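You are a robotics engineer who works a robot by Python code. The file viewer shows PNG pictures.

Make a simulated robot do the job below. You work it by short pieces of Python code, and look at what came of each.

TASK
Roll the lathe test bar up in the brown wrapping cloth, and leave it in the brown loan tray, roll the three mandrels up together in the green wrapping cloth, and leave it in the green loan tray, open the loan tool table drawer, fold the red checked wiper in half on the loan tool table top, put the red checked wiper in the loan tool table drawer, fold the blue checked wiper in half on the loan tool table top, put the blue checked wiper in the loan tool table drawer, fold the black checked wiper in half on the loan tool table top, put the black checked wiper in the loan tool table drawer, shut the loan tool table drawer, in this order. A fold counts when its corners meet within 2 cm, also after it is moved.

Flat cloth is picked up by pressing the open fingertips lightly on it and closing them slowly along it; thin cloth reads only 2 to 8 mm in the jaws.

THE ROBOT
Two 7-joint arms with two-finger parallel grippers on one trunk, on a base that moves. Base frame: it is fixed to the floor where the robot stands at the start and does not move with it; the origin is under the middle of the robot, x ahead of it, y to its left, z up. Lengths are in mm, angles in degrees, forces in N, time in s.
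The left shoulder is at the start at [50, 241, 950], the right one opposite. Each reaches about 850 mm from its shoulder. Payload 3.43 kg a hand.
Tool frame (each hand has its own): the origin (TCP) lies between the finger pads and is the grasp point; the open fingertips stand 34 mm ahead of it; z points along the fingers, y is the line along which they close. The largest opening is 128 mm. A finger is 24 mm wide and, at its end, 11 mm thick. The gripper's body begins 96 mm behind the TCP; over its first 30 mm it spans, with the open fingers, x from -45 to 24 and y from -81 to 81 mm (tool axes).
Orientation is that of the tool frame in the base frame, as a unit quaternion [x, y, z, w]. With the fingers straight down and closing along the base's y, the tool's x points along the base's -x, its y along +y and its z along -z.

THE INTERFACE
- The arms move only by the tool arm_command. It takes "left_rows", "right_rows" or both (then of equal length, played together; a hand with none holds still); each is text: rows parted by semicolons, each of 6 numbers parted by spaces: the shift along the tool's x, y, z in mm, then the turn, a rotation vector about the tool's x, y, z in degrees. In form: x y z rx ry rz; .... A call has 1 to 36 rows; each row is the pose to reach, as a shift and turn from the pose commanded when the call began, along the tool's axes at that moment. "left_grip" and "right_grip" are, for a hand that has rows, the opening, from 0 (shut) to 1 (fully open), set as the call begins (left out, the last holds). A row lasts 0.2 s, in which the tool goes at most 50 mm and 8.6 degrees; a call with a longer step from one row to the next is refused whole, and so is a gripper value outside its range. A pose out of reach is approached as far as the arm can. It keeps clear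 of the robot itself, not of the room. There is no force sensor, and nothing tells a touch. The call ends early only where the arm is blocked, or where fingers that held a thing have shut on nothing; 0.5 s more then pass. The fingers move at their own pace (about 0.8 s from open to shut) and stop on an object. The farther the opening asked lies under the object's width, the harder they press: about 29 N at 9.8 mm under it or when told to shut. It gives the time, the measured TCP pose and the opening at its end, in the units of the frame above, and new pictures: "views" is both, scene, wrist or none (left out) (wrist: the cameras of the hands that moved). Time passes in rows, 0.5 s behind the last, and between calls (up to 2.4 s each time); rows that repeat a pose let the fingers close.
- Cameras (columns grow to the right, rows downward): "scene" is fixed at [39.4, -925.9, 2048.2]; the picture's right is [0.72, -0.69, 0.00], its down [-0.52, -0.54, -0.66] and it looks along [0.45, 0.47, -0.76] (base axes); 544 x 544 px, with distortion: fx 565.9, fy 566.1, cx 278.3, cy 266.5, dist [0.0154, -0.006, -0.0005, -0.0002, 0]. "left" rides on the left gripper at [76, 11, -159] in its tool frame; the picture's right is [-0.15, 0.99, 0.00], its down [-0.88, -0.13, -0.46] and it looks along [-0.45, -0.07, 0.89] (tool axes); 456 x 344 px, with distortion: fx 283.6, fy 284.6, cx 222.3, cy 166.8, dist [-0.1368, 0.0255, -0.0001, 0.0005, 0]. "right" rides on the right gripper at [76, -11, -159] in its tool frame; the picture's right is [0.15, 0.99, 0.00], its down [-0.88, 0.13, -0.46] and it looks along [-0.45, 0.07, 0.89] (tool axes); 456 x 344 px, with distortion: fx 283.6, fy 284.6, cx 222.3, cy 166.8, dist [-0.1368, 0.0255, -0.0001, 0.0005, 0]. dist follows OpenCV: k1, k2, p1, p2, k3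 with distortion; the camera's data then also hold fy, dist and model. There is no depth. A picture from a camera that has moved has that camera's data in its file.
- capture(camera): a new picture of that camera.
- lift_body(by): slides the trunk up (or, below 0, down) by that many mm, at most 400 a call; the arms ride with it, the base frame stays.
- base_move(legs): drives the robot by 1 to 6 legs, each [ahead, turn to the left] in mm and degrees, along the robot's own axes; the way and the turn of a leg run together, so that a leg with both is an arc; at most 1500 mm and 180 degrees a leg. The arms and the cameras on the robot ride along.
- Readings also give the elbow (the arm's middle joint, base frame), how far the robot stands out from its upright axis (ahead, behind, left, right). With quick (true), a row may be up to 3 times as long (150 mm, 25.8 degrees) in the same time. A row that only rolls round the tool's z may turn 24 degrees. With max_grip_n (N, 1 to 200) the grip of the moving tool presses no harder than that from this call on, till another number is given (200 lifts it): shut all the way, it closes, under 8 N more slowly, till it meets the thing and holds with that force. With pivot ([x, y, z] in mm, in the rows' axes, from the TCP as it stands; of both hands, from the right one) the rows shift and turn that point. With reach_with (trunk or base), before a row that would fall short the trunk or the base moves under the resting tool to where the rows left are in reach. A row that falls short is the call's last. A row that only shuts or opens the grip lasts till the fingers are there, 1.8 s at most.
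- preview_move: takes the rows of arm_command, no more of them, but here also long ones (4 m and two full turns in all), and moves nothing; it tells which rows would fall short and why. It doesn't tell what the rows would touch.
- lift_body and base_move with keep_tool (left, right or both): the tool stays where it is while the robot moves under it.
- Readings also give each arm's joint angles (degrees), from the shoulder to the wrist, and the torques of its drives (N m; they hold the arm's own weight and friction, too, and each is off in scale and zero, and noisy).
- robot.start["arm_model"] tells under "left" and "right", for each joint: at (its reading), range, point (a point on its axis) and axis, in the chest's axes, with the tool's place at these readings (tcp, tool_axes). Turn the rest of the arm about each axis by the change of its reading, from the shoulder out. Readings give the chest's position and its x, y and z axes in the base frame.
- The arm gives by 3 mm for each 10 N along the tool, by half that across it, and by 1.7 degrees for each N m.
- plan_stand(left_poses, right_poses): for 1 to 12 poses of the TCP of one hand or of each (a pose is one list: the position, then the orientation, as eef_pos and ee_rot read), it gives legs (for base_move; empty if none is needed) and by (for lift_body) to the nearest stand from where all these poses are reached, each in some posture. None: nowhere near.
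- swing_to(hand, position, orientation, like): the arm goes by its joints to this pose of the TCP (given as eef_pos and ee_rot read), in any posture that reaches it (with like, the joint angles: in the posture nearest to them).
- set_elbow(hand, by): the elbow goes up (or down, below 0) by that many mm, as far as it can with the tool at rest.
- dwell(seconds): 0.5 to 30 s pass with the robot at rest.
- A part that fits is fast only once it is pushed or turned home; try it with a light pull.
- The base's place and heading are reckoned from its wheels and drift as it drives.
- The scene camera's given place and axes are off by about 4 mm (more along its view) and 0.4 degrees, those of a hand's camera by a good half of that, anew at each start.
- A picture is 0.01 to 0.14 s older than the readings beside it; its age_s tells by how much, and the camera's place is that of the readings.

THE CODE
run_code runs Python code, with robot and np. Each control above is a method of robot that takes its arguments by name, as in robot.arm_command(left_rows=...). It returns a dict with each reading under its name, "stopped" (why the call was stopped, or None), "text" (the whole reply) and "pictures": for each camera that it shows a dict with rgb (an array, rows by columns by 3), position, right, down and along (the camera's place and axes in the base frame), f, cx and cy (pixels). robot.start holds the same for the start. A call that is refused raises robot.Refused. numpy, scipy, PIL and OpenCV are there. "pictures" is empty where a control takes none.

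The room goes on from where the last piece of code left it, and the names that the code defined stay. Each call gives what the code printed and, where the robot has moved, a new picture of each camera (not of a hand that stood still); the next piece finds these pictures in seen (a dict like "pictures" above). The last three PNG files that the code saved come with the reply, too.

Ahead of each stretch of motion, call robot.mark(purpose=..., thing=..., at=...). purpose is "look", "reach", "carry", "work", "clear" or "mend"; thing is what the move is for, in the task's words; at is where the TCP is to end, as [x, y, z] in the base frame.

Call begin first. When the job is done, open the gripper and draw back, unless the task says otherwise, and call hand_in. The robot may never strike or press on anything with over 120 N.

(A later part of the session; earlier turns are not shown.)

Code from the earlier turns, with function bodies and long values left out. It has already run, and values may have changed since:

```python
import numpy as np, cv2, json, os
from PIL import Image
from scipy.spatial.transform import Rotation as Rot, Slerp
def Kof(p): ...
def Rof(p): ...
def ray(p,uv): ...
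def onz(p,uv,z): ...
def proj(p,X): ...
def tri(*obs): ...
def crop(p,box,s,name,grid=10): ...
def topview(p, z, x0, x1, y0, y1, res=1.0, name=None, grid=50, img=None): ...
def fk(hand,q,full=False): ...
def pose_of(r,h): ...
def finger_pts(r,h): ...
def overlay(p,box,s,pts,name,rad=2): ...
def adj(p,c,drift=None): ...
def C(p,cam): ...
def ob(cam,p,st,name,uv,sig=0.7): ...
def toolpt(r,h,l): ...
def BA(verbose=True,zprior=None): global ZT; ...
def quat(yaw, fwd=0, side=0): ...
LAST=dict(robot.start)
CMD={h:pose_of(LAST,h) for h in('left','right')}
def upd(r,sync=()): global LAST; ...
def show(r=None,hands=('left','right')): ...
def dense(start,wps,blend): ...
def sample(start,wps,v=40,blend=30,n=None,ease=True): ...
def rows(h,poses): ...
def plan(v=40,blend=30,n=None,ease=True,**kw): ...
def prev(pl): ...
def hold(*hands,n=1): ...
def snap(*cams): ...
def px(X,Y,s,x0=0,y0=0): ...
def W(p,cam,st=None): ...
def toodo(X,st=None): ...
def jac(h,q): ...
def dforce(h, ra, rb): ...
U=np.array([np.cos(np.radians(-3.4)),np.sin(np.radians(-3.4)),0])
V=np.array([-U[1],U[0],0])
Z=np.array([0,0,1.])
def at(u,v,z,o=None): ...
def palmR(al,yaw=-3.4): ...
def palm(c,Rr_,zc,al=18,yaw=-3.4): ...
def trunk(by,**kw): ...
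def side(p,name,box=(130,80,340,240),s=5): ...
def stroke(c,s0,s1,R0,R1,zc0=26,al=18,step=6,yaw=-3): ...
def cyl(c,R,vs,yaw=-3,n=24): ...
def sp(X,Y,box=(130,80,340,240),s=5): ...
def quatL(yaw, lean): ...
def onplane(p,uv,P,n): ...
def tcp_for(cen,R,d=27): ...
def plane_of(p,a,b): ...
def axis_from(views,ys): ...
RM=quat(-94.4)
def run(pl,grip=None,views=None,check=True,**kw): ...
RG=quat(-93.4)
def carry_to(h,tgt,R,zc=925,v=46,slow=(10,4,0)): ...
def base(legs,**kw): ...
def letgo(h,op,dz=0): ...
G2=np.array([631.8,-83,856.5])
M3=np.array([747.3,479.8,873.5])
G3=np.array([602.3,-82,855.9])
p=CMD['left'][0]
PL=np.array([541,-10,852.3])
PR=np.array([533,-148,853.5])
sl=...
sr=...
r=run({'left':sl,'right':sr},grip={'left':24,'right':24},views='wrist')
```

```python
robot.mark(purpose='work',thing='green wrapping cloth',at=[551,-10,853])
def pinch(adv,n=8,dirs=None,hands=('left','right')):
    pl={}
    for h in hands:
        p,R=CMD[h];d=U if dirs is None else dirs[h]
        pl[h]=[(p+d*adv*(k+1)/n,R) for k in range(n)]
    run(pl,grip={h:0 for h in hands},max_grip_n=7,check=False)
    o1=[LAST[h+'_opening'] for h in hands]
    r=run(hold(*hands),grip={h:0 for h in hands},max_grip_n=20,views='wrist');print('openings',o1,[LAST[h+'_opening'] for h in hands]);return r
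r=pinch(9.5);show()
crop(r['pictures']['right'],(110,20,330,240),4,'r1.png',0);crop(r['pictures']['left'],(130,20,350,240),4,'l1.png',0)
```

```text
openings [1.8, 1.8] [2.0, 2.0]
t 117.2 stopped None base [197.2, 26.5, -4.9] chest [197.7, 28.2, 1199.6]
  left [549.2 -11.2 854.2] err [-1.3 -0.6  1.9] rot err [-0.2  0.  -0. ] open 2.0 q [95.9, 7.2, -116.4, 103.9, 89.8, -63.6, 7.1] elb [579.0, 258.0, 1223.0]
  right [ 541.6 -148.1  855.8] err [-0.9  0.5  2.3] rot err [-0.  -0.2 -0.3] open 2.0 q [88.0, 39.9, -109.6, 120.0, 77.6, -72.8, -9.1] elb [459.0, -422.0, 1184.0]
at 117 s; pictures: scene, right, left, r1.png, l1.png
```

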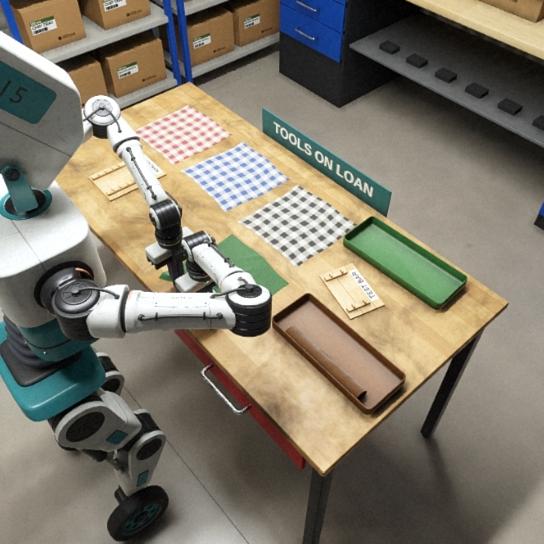

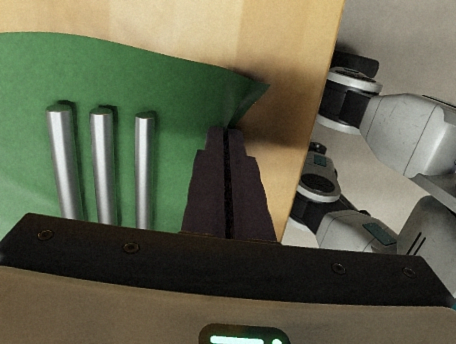

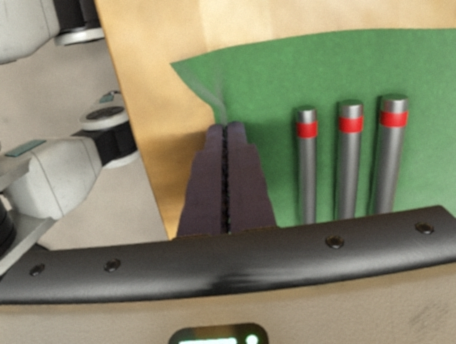

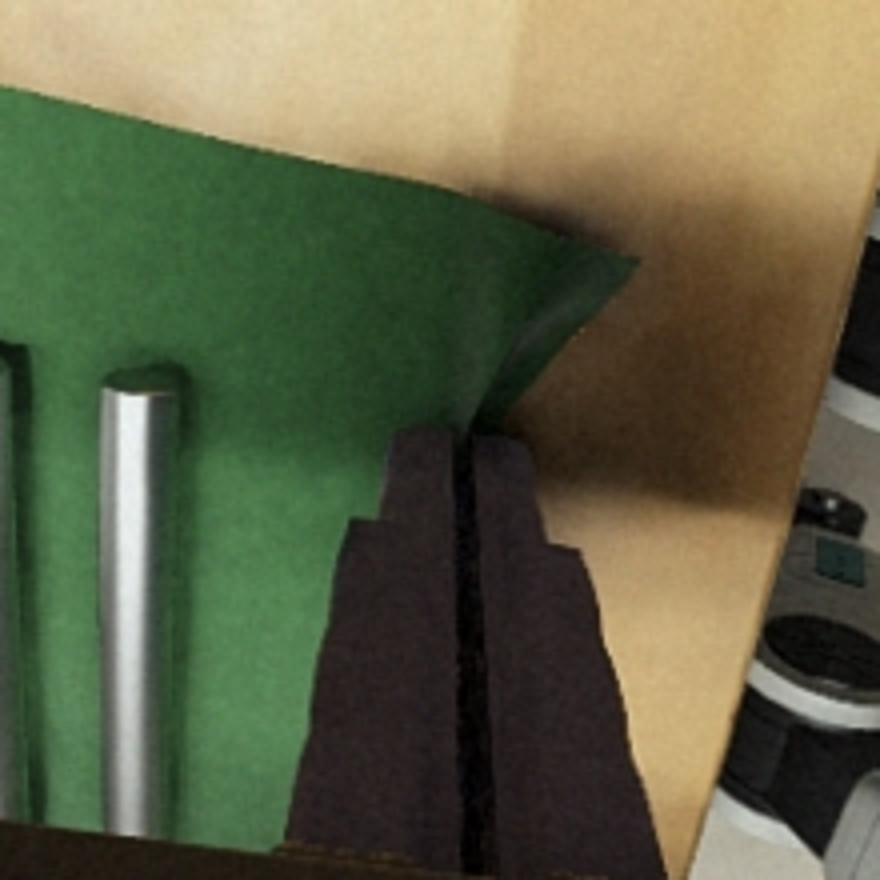

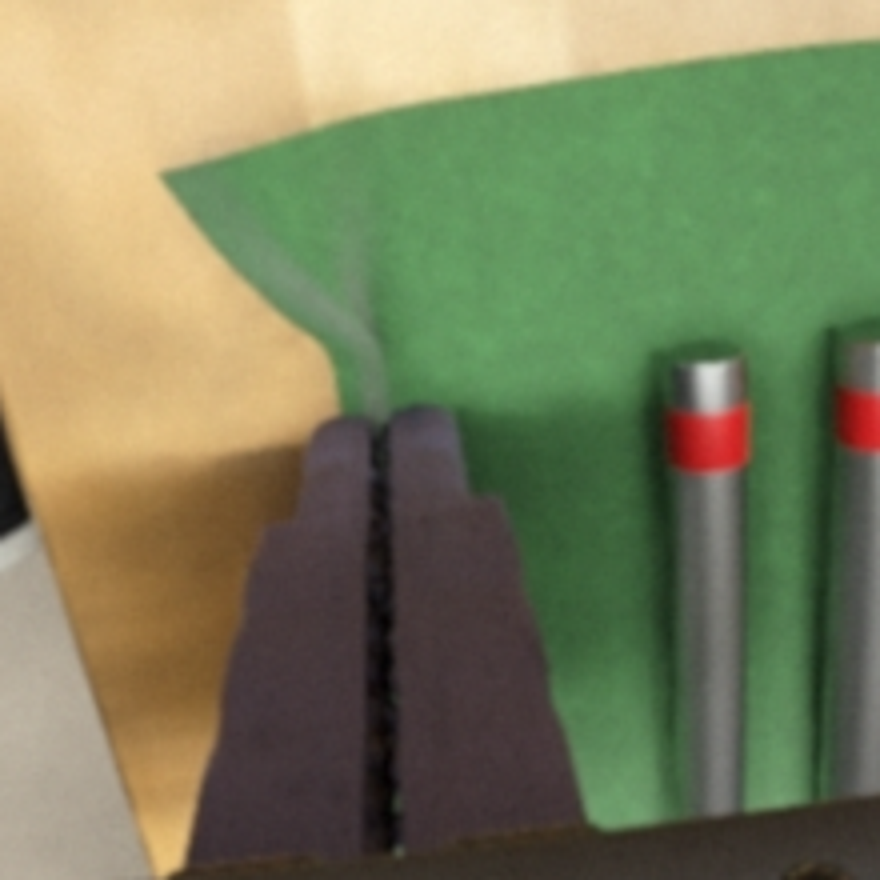

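```python
B0=np.array([602.3,-82.5,827.5])
robot.mark(purpose='work',thing='green wrapping cloth',at=[695,-16,868])
wp={}
for h in('left','right'):
    v=(CMD[h][0]-B0)@V;print(h,(CMD[h][0]-B0)@U,v)
    wp[h]=[(at(u,v,z+34),None) for u,z in((-50,12),(-33,29),(-8,34),(22,25),(60,21),(84,15),(88,9))]
r=run(plan(v=13,blend=5,**wp),views='both');show()
crop(r['pictures']['right'],(110,20,380,240),4,'r1.png',0);crop(r['pictures']['left'],(80,20,350,240),4,'l1.png',0)
```

```text
left -55.991813535984015 68.73690682426654
right -55.79345260589144 -69.49464041782076
t 121.3 stopped None base [197.2, 26.5, -4.9] chest [198.3, 28.2, 1200.5]
  left [693.8 -19.1 870.9] err [-0.4  0.   0.4] rot err [-0.1 -0.4 -0. ] open 2.0 q [92.7, 4.4, -112.5, 72.1, 99.5, -69.5, -22.8] elb [579.0, 241.0, 1207.0]
  right [ 685.7 -157.4  871.2] err [-0.3 -0.3  0.7] rot err [ 0.1 -0.2 -0.2] open 2.0 q [88.3, 29.2, -104.6, 86.6, 89.3, -74.3, -33.8] elb [493.0, -375.0, 1187.0]
at 121 s; pictures: scene, right, left, r1.png, l1.png
```

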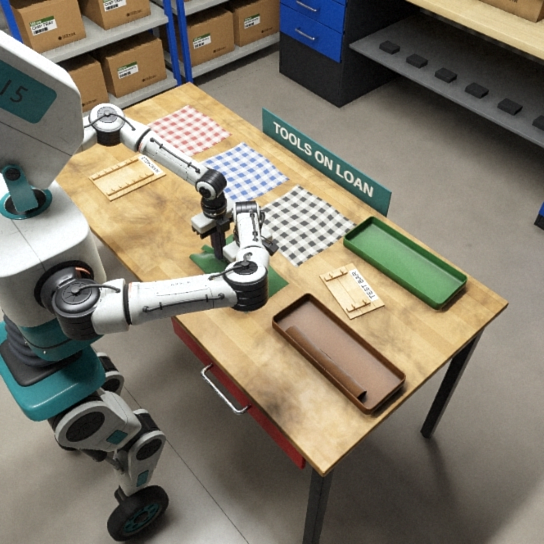

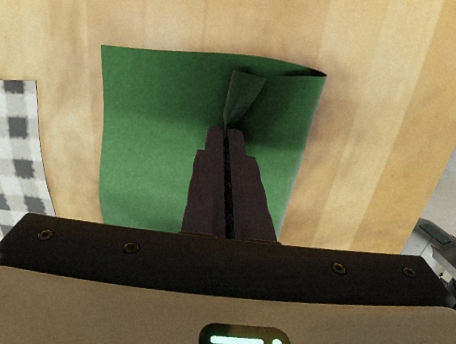

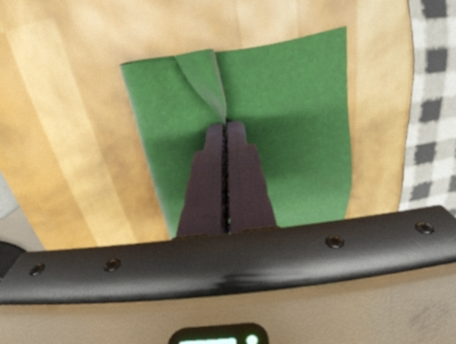

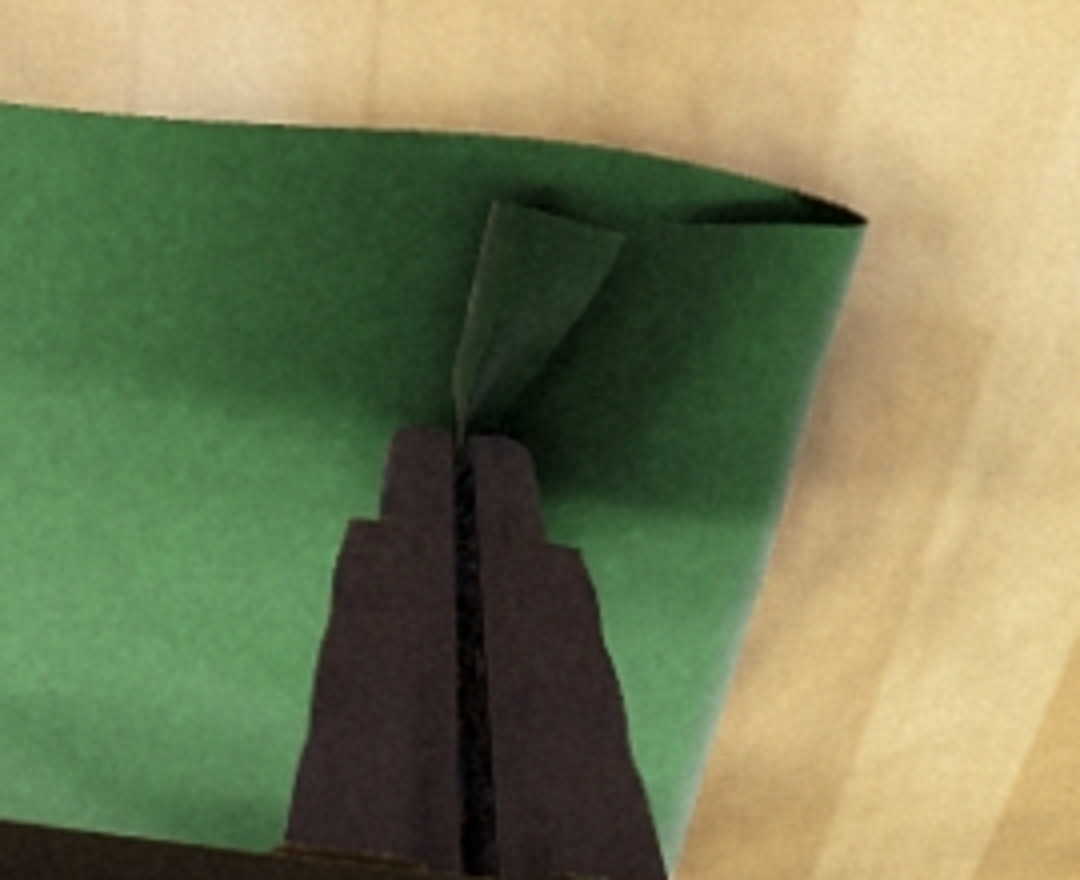

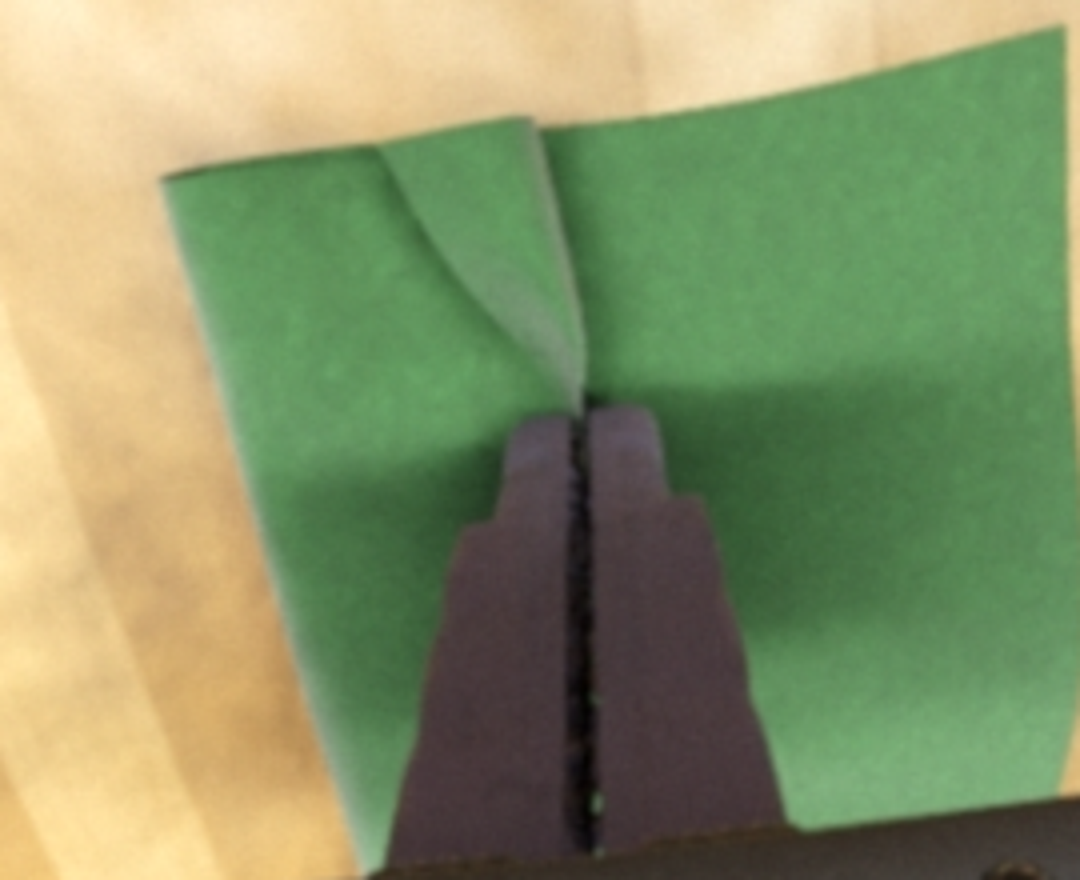

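```python
robot.mark(purpose='clear',thing='green wrapping cloth',at=[712,-20,915])
pl={}
for h in('left','right'):
    p,R=CMD[h];pl[h]=[(p+U*s+Z*dz,R) for s,dz in((2,0),(8,1),(12,8),(15,25),(17,45))]
r=run(pl,grip={'left':40,'right':40},max_grip_n=200,views='both');show()
P9=r['pictures']
topview(C(P9['left'],'left'),828,590,830,-130,80,0.3,'t.png',grid=20);
topview(C(P9['right'],'right'),828,590,830,-240,-30,0.3,'t2.png',grid=20);
```

```text
t 122.8 stopped None base [197.1, 26.5, -4.9] chest [198.2, 28.1, 1200.5]
  left [711.1 -20.5 916.3] err [-0.1 -0.4  0.8] rot err [ 0.1 -0.1  0.1] open 39.9 q [95.6, 4.1, -108.7, 68.4, 102.1, -75.3, -26.4] elb [578.0, 240.0, 1224.0]
  right [ 702.2 -158.7  916.4] err [-0.8 -0.6  0.9] rot err [ 0.1 -0.2 -0.2] open 39.9 q [91.7, 28.5, -101.3, 83.8, 92.6, -79.5, -36.6] elb [496.0, -372.0, 1205.0]
at 123 s; pictures: scene, right, left, t.png, t2.png
```

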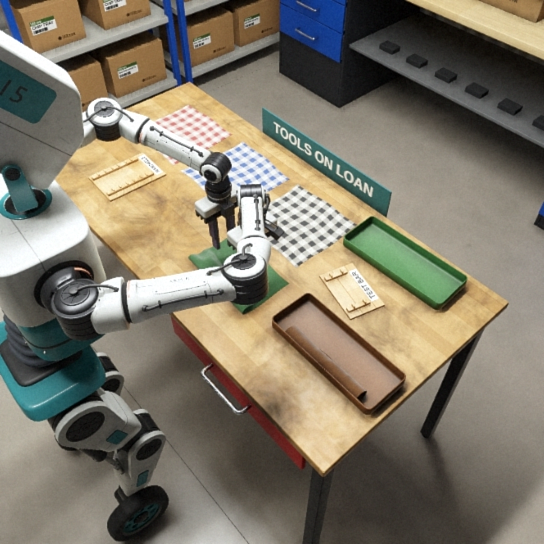

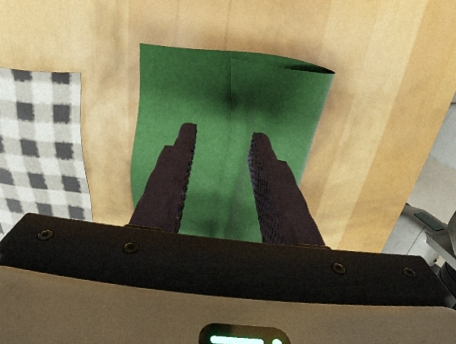

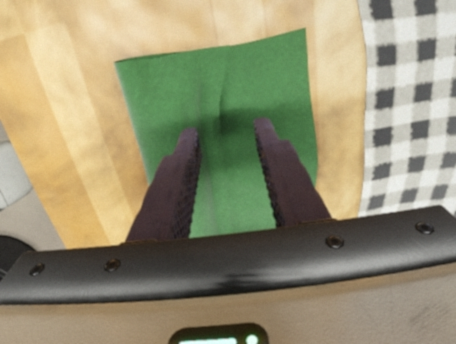

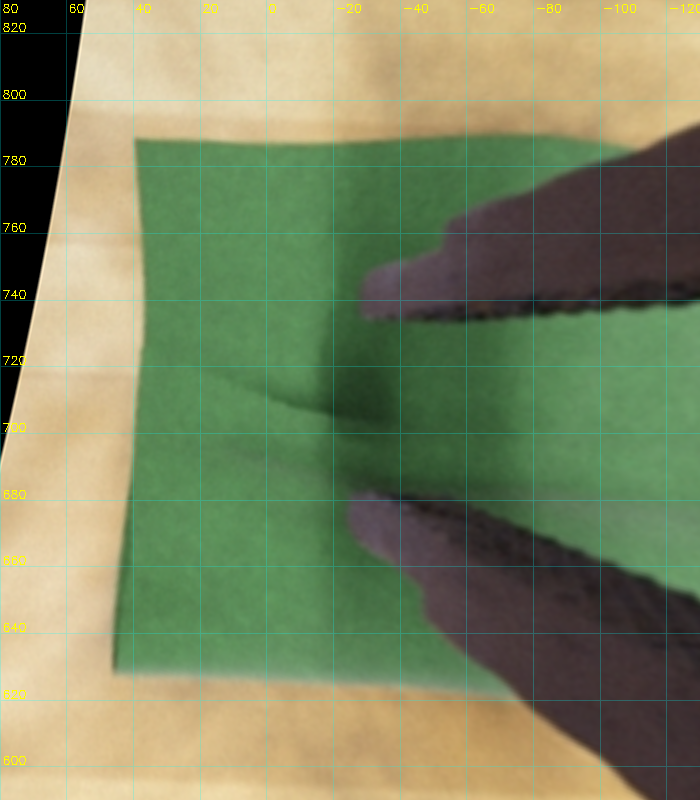

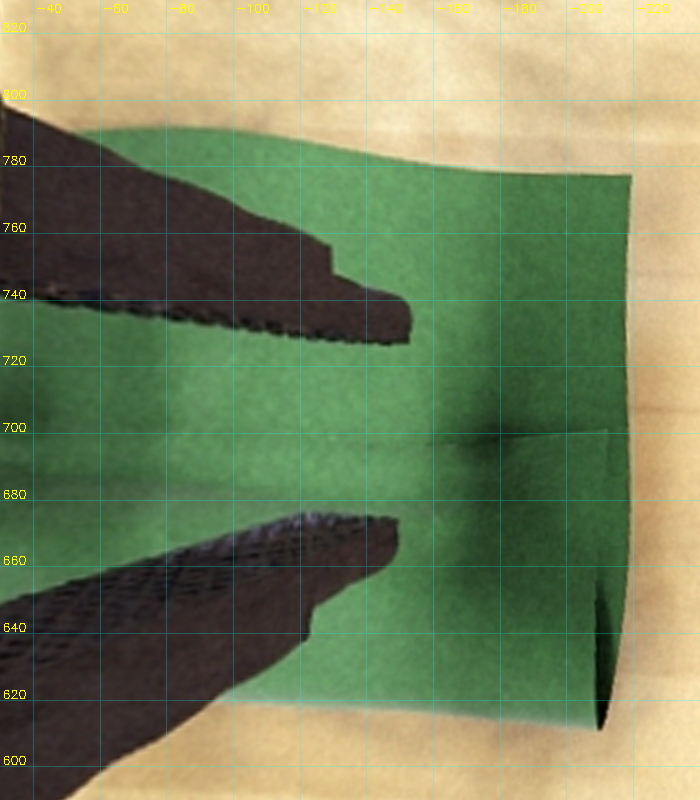

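```python
c=np.array([664,-85,828.2]);YW=-3.6;AL=15
ph=palm(c,22,24,AL,YW)
Lw=[([675,-65,930],Rot.from_euler('z',YW,degrees=True)*quat(-165,58)),ph]
Rw=[([705,-230,935],quatL(86.6,20)),([705,-290,915],quatL(86.6,42))]
sl=sample(CMD['left'],Lw,48,25);sr=sample(CMD['right'],Rw,40,25);sr+=[sr[-1]]*(len(sl)-len(sr))
pl={'left':sl,'right':sr};prev(pl)
ex=[palm(c,6.5,24,AL,YW),palm(c+U*55,6.5,-31,AL,YW),palm(c+U*125,8,-31,AL,YW)]
prev({'left':sl+ex,'right':sr+[sr[-1]]*3})
```

```text
15 rows: every row is in reach
18 rows: every row is in reach
at 123 s; pictures: scene
```

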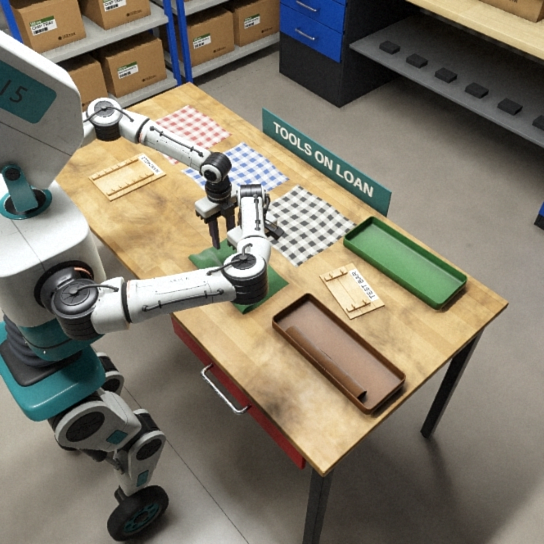

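```python
robot.mark(purpose='reach',thing='mandrels in the green wrapping cloth',at=list(np.round(ph[0])))
r=run(pl,grip={'left':90,'right':110},views='both');show()
side(r['pictures']['right'],'r1.png')
rc=C(r['pictures']['right'],'right')
o=overlay(rc,(190,80,320,200),9,cyl(c,9,[-83],YW)+cyl(c-U*17-Z,8,[-83],YW)+cyl(c-U*32-2*Z,7,[-83],YW),None)
Image.fromarray(o[::-1,::-1]).save('r2.png')
```

```text
t 126.2 stopped None base [197.1, 26.5, -4.9] chest [198.3, 28.2, 1199.7]
  left [649.4 -84.3 868.1] err [-0.2 -0.2  0.8] rot err [-0.2 -0.1 -0. ] open 90.1 q [76.7, -17.8, -133.9, 91.1, 14.8, -103.5, -43.3] elb [539.0, 131.0, 1119.0]
  right [ 705. -291.  916.] err [ 0. -1.  1.] rot err [ 0.  -0.3 -0.1] open 109.7 q [73.7, 53.1, -83.6, 65.9, 126.7, -74.9, -88.8] elb [400.0, -469.0, 1145.0]
at 126 s; pictures: scene, right, left, r1.png, r2.png
```

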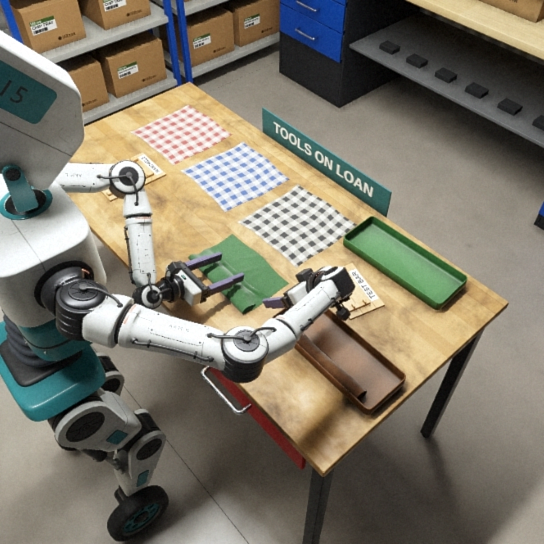

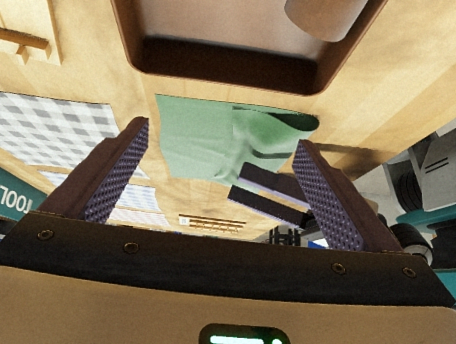

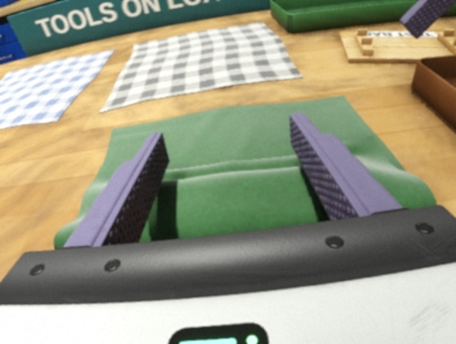

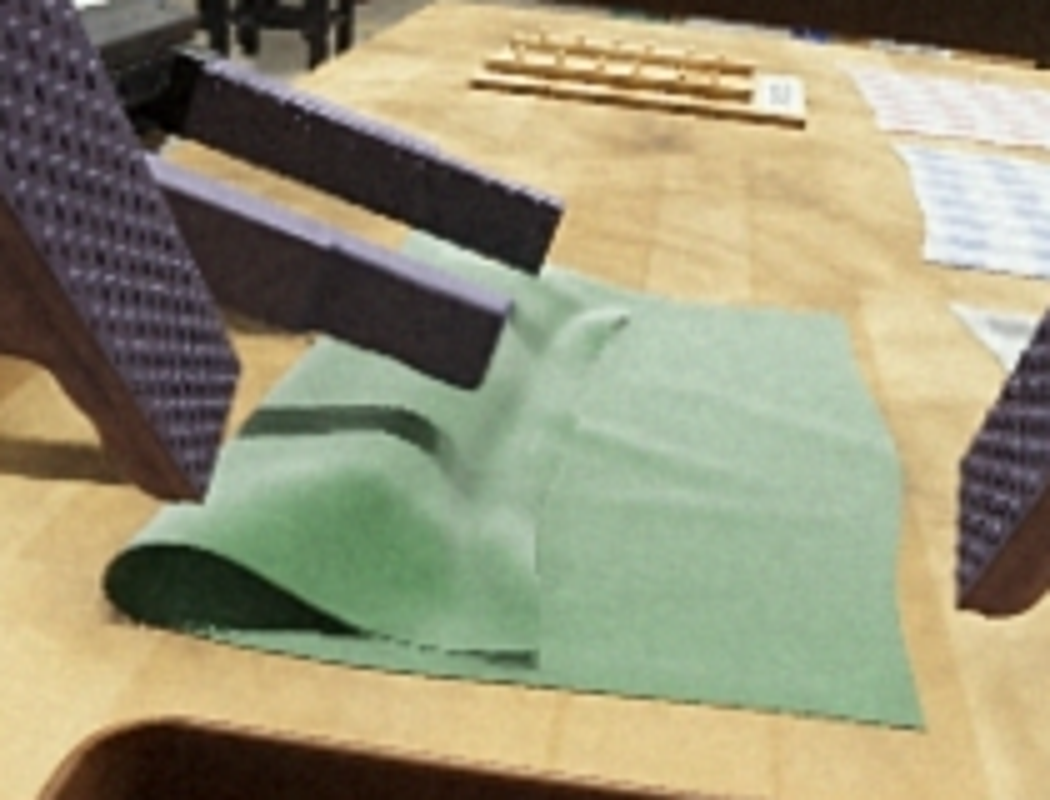

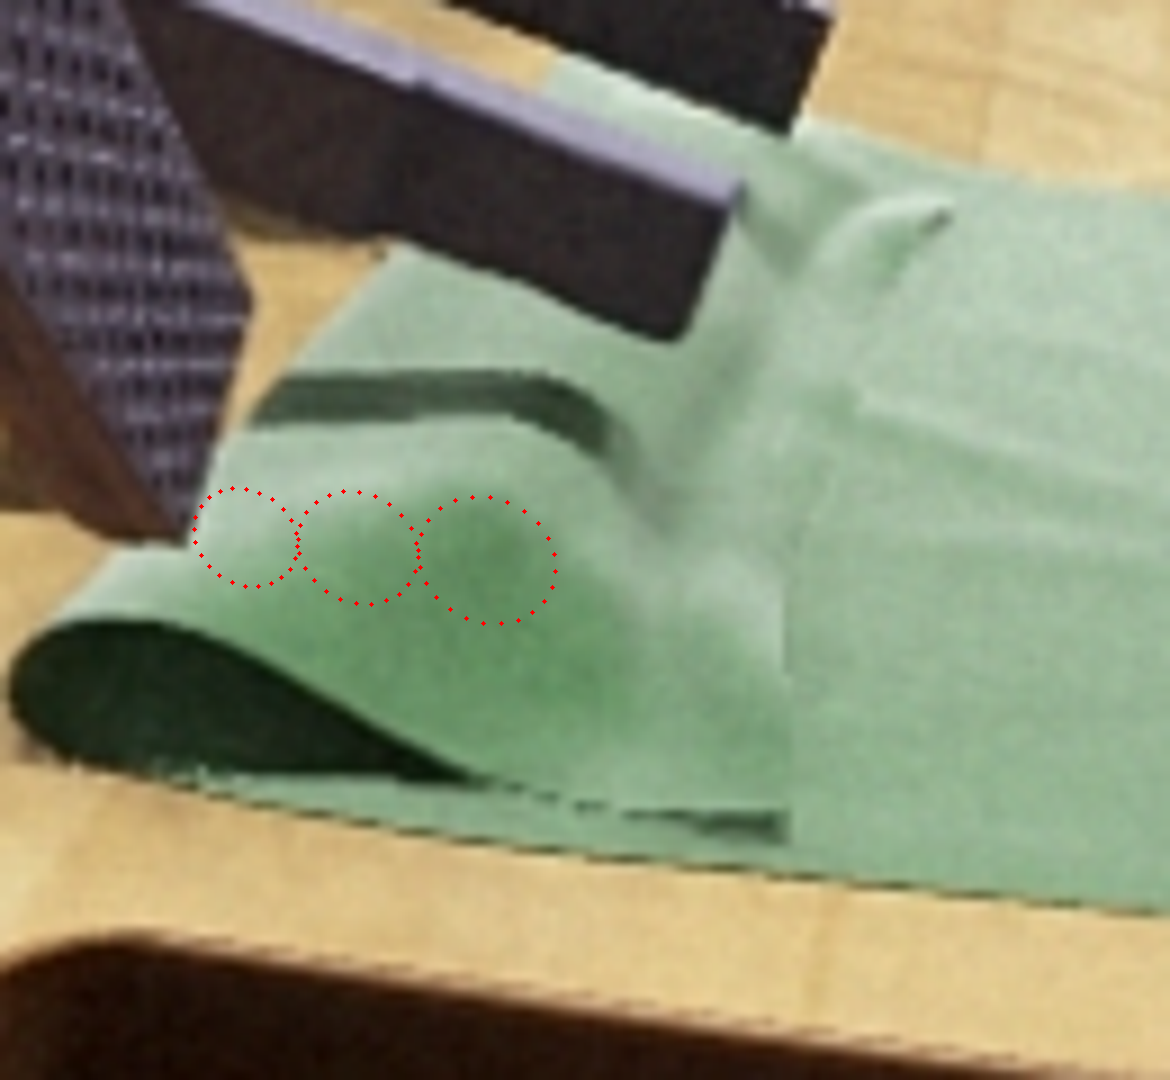

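```python
robot.mark(purpose='work',thing='mandrels in the green wrapping cloth',at=[705,-88,845])
ra=dict(LAST)
run({'left':[palm(c,R_,24,AL,YW) for R_ in(15,9,6.5)]},check=False);show(hands=['left']);print(dforce('left',ra,LAST))
```

```text
t 127.1 stopped None base [197.1, 26.5, -4.9] chest [197.8, 28.4, 1201.1]
  left [647.2 -84.  855.8] err [ 1.6 -0.2  3.5] rot err [ 0.2 -0.7  0.1] open 90.1 q [71.3, -15.8, -132.2, 88.4, 8.5, -104.2, -47.2] elb [534.0, 141.0, 1094.0]
[2.3 0.2 5.7]
at 127 s; pictures: scene, left
```

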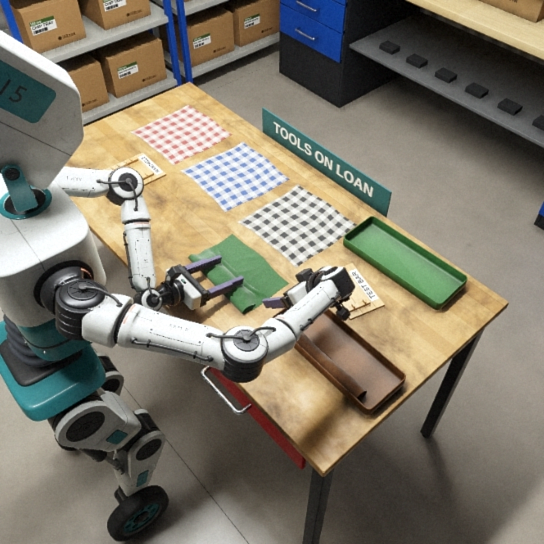

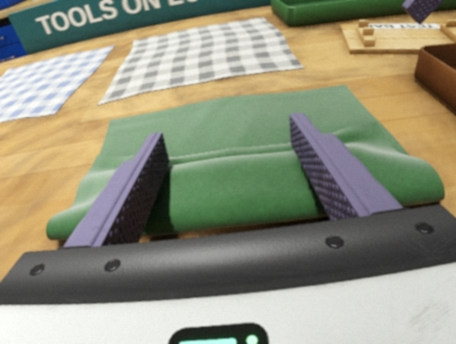

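```python
r=run({'left':stroke(c,0,25,6.5,6.5,zc0=24,al=AL,step=5,yaw=YW)},views='wrist');show(hands=['left']);print(dforce('left',ra,LAST))
q=snap('right');side(q['right'],'r1.png')
```

```text
t 128.5 stopped None base [197.1, 26.5, -4.9] chest [197.8, 28.2, 1199.8]
  left [695.1 -87.1 849.7] err [ 0.4 -0.2  3.9] rot err [ 0.3 -0.4  0. ] open 90.1 q [67.6, -10.3, -125.4, 81.8, 0.6, -96.0, -55.0] elb [537.0, 168.0, 1074.0]
[1.1 0.5 3.2]
at 129 s; pictures: scene, left, r1.png
```

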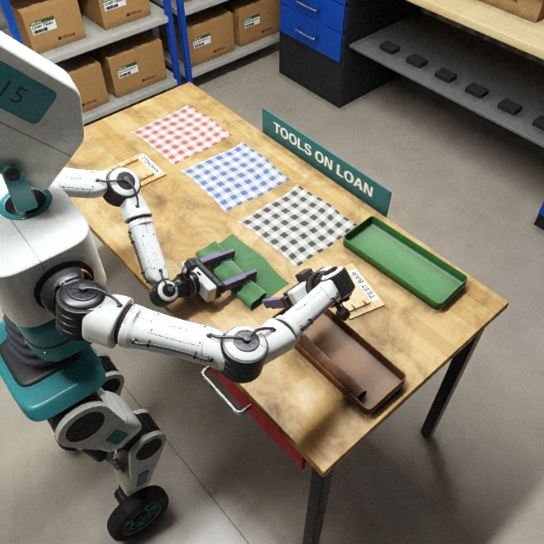

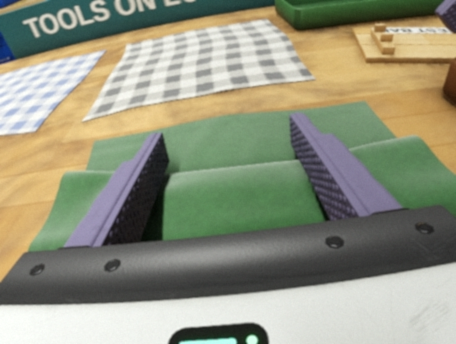

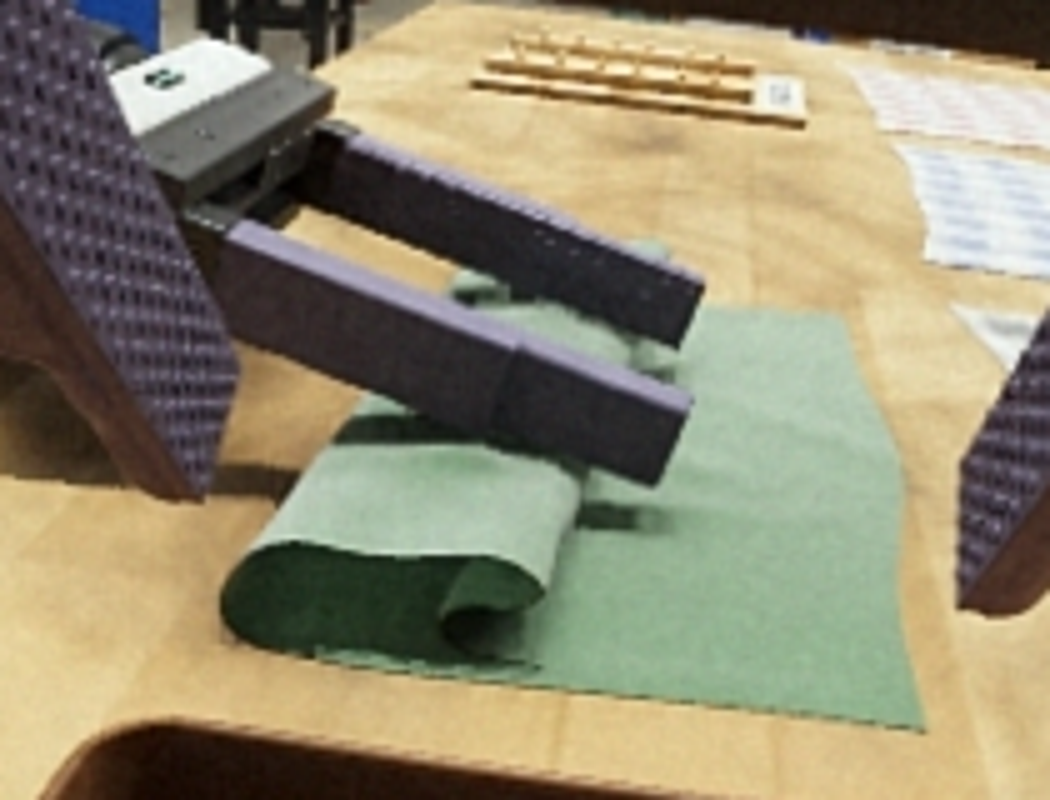

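```python
robot.mark(purpose='work',thing='mandrels in the green wrapping cloth',at=[754,-91,840])
r=run({'left':stroke(c,25,55,6.5,8,zc0=24,al=AL,step=5,yaw=YW)},views='wrist');show(hands=['left']);print(dforce('left',ra,LAST))
q=snap('right');side(q['right'],'r1.png')
```

```text
t 130.1 stopped None base [197.2, 26.5, -4.9] chest [198.1, 28.1, 1199.8]
  left [754.8 -90.5 842.2] err [0.9 0.2 2.7] rot err [ 0.4 -0.1  0.1] open 90.0 q [66.0, -8.9, -121.3, 70.9, -2.2, -84.5, -58.8] elb [536.0, 175.0, 1067.0]
[-0.3  0.7  1.1]
at 130 s; pictures: scene, left, r1.png
```

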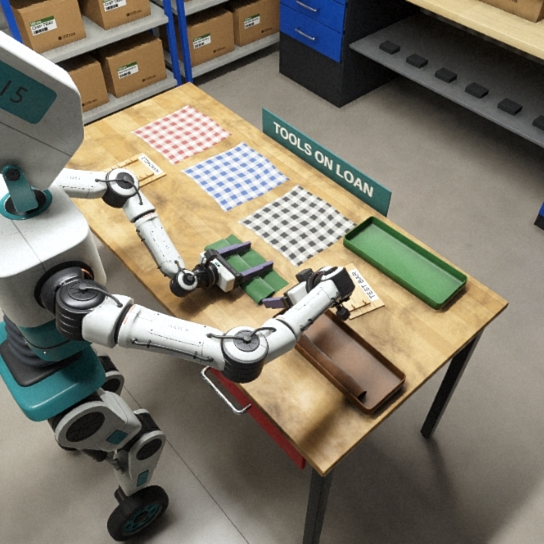

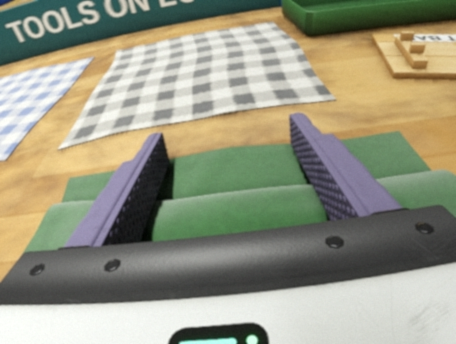

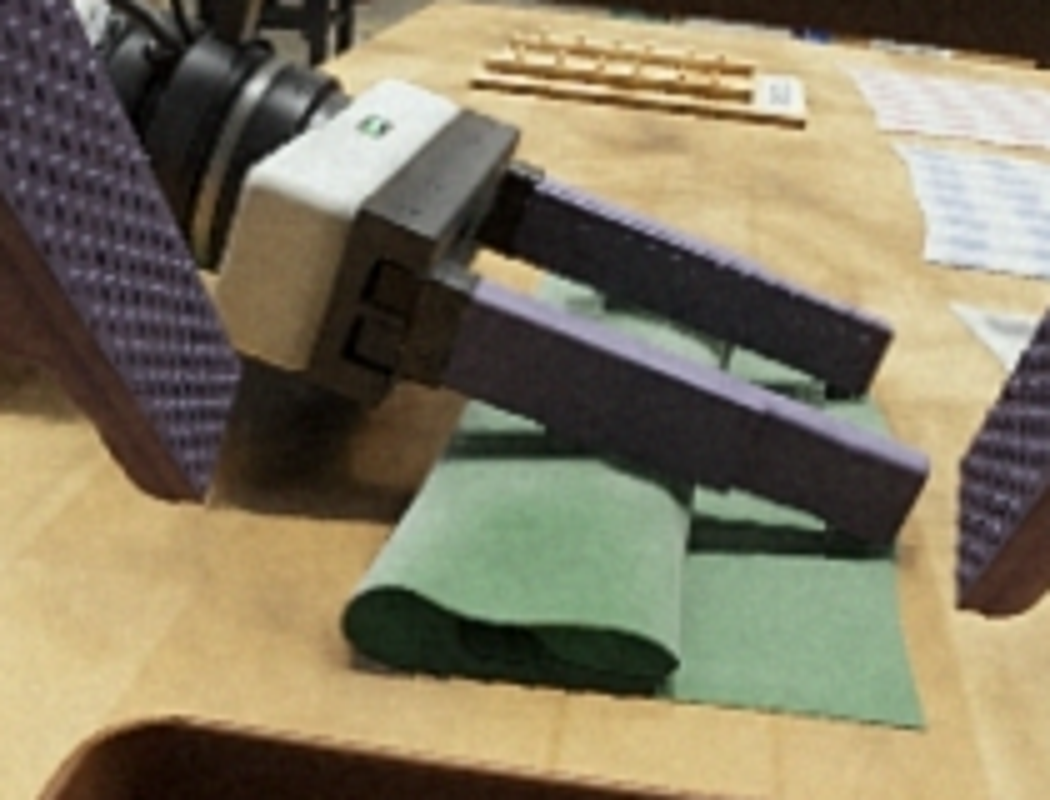

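```python
robot.mark(purpose='work',thing='mandrels in the green wrapping cloth',at=[705,-88,868])
c=np.array([719,-88.5,828.2])
p,R=CMD['left']
sl=[(p+Z*4,R),(p+Z*10,R)]+sample((p+Z*10,R),[(p+Z*22-U*8,R),palm(c,22,24,AL,YW)],24,6)
r=run({'left':sl},views='wrist');show(hands=['left'])
q=snap('right');side(q['right'],'r1.png')
rc=C(q['right'],'right')
o=overlay(rc,(160,80,290,200),9,cyl(c,9,[-83],YW)+cyl(c-U*17-Z,8,[-83],YW)+cyl(c-U*32-2*Z,7,[-83],YW)+cyl(c,10.5,[-53],YW),None)
Image.fromarray(o[::-1,::-1]).save('r2.png')
topview(C(r['pictures']['left'],'left'),830,640,840,-240,60,0.33,'t.png',grid=20);
```

```text
t 131.7 stopped None base [197.2, 26.5, -4.9] chest [198.3, 28.2, 1199.9]
  left [704.8 -87.5 868.5] err [0.2 0.1 1.2] rot err [-0.2  0.  -0.1] open 90.1 q [67.4, -7.2, -120.1, 84.3, -2.3, -95.5, -59.7] elb [542.0, 183.0, 1073.0]
at 132 s; pictures: scene, left, r1.png, r2.png, t.png
```

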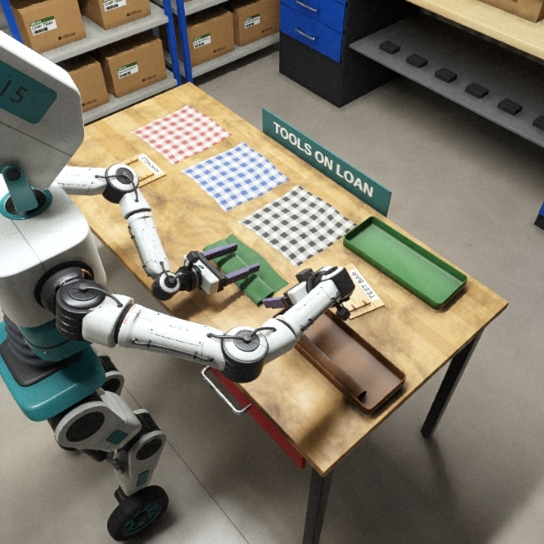

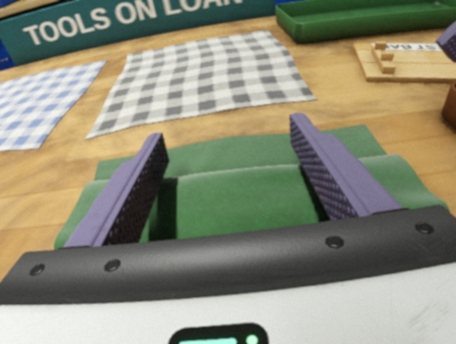

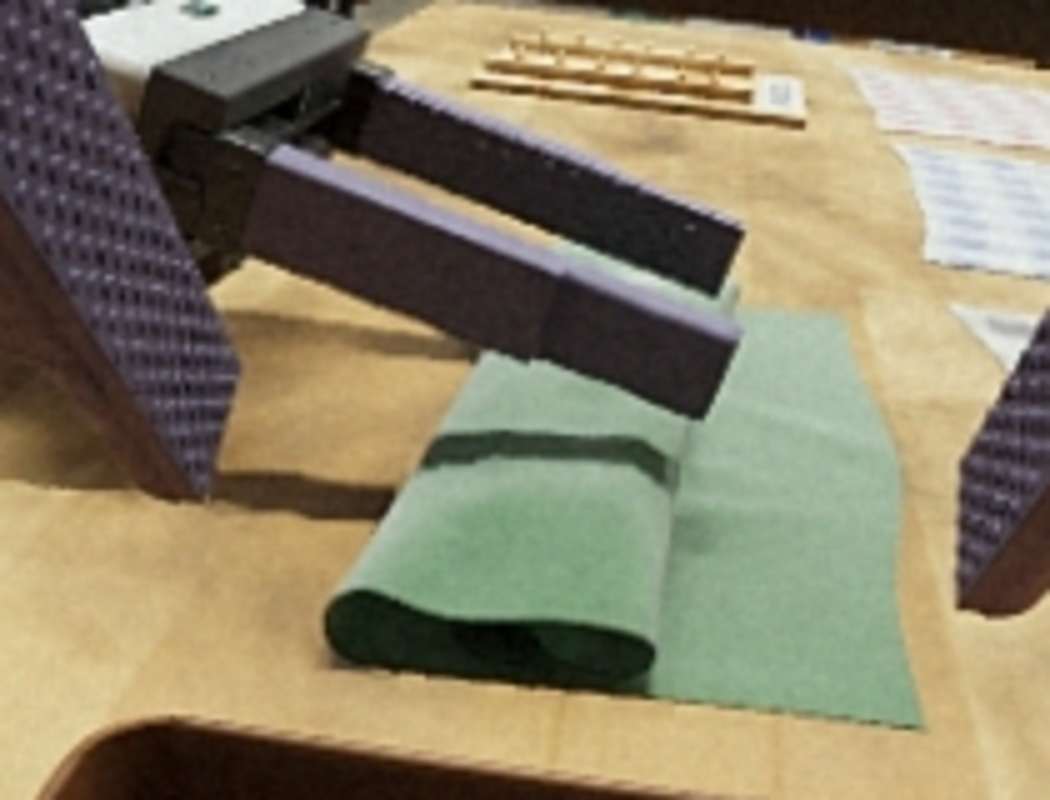

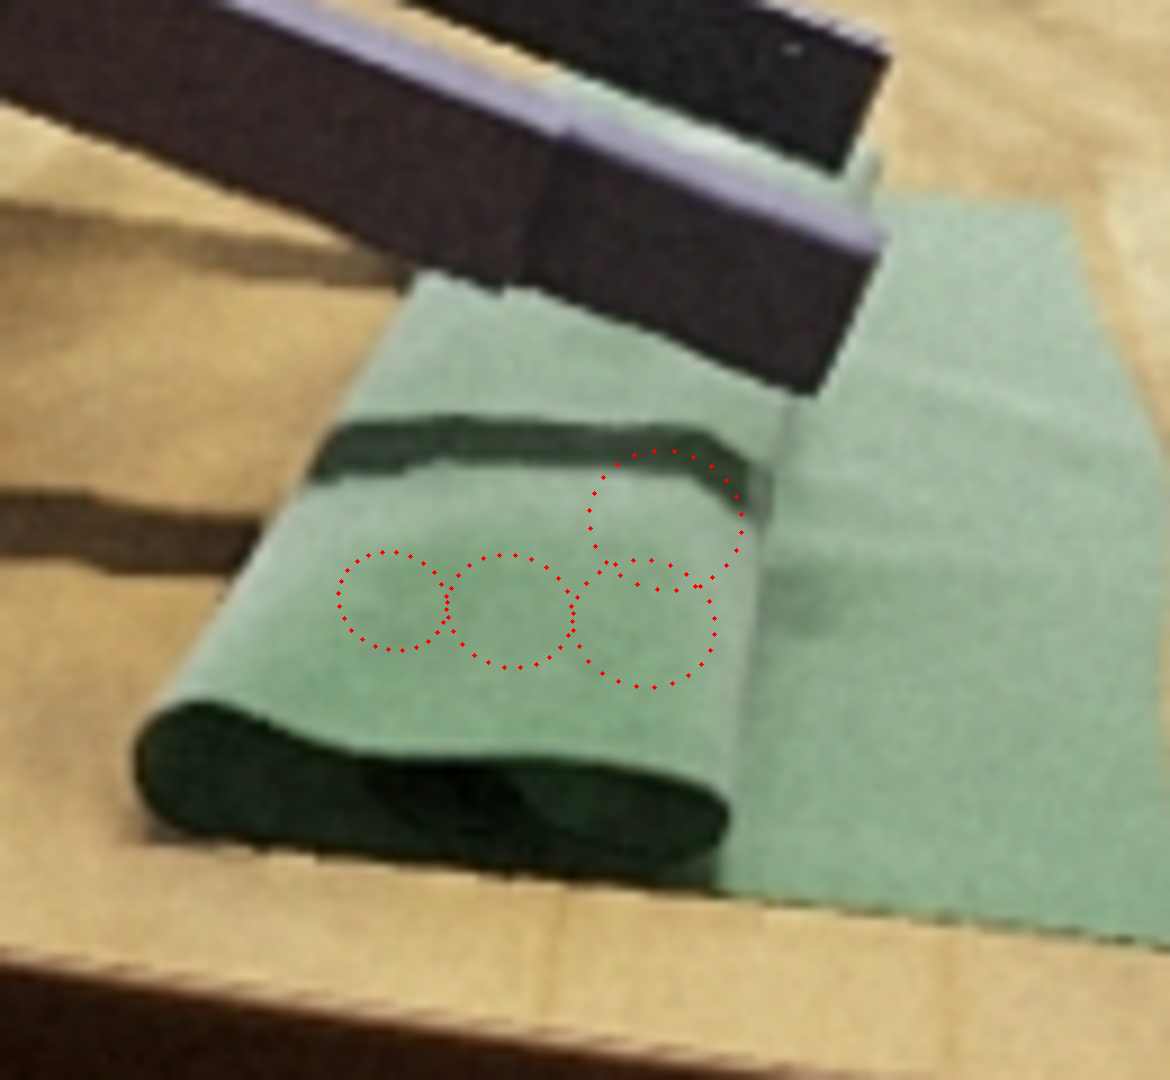

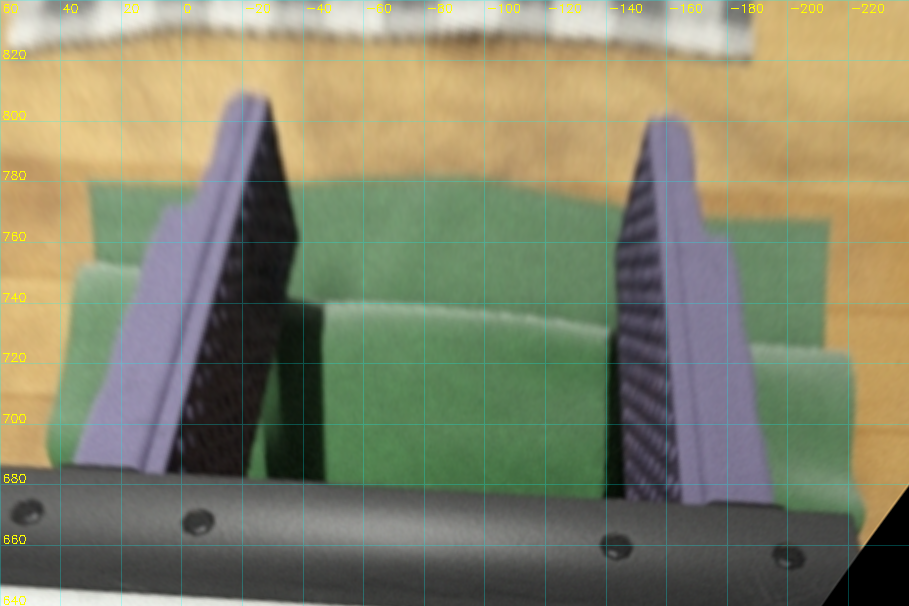

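```python
YW=-4.2;Uy=np.array([np.cos(np.radians(YW)),np.sin(np.radians(YW)),0])
c=np.array([720,-88.5,828.2]);ra=dict(LAST)
robot.mark(purpose='work',thing='mandrels in the green wrapping cloth',at=[806,-95,840])
r=run({'left':[palm(c,R_,24,AL,YW) for R_ in(15,9.5,7.3)]+stroke(c,0,53,7.3,7.5,zc0=24,al=AL,step=6,yaw=YW)},views='wrist');show(hands=['left']);print(dforce('left',ra,LAST))
q=snap('right');side(q['right'],'r1.png',box=(90,80,300,240))
```

```text
t 134.8 stopped None base [197.1, 26.5, -4.9] chest [198.0, 28.2, 1200.8]
  left [806.3 -94.7 841.8] err [0.5 0.1 2.3] rot err [0.2 0.  0.2] open 90.1 q [65.9, -10.2, -120.0, 59.4, -2.4, -73.7, -59.7] elb [534.0, 168.0, 1069.0]
[-5.4  2.9  4.5]
at 135 s; pictures: scene, left, r1.png
```

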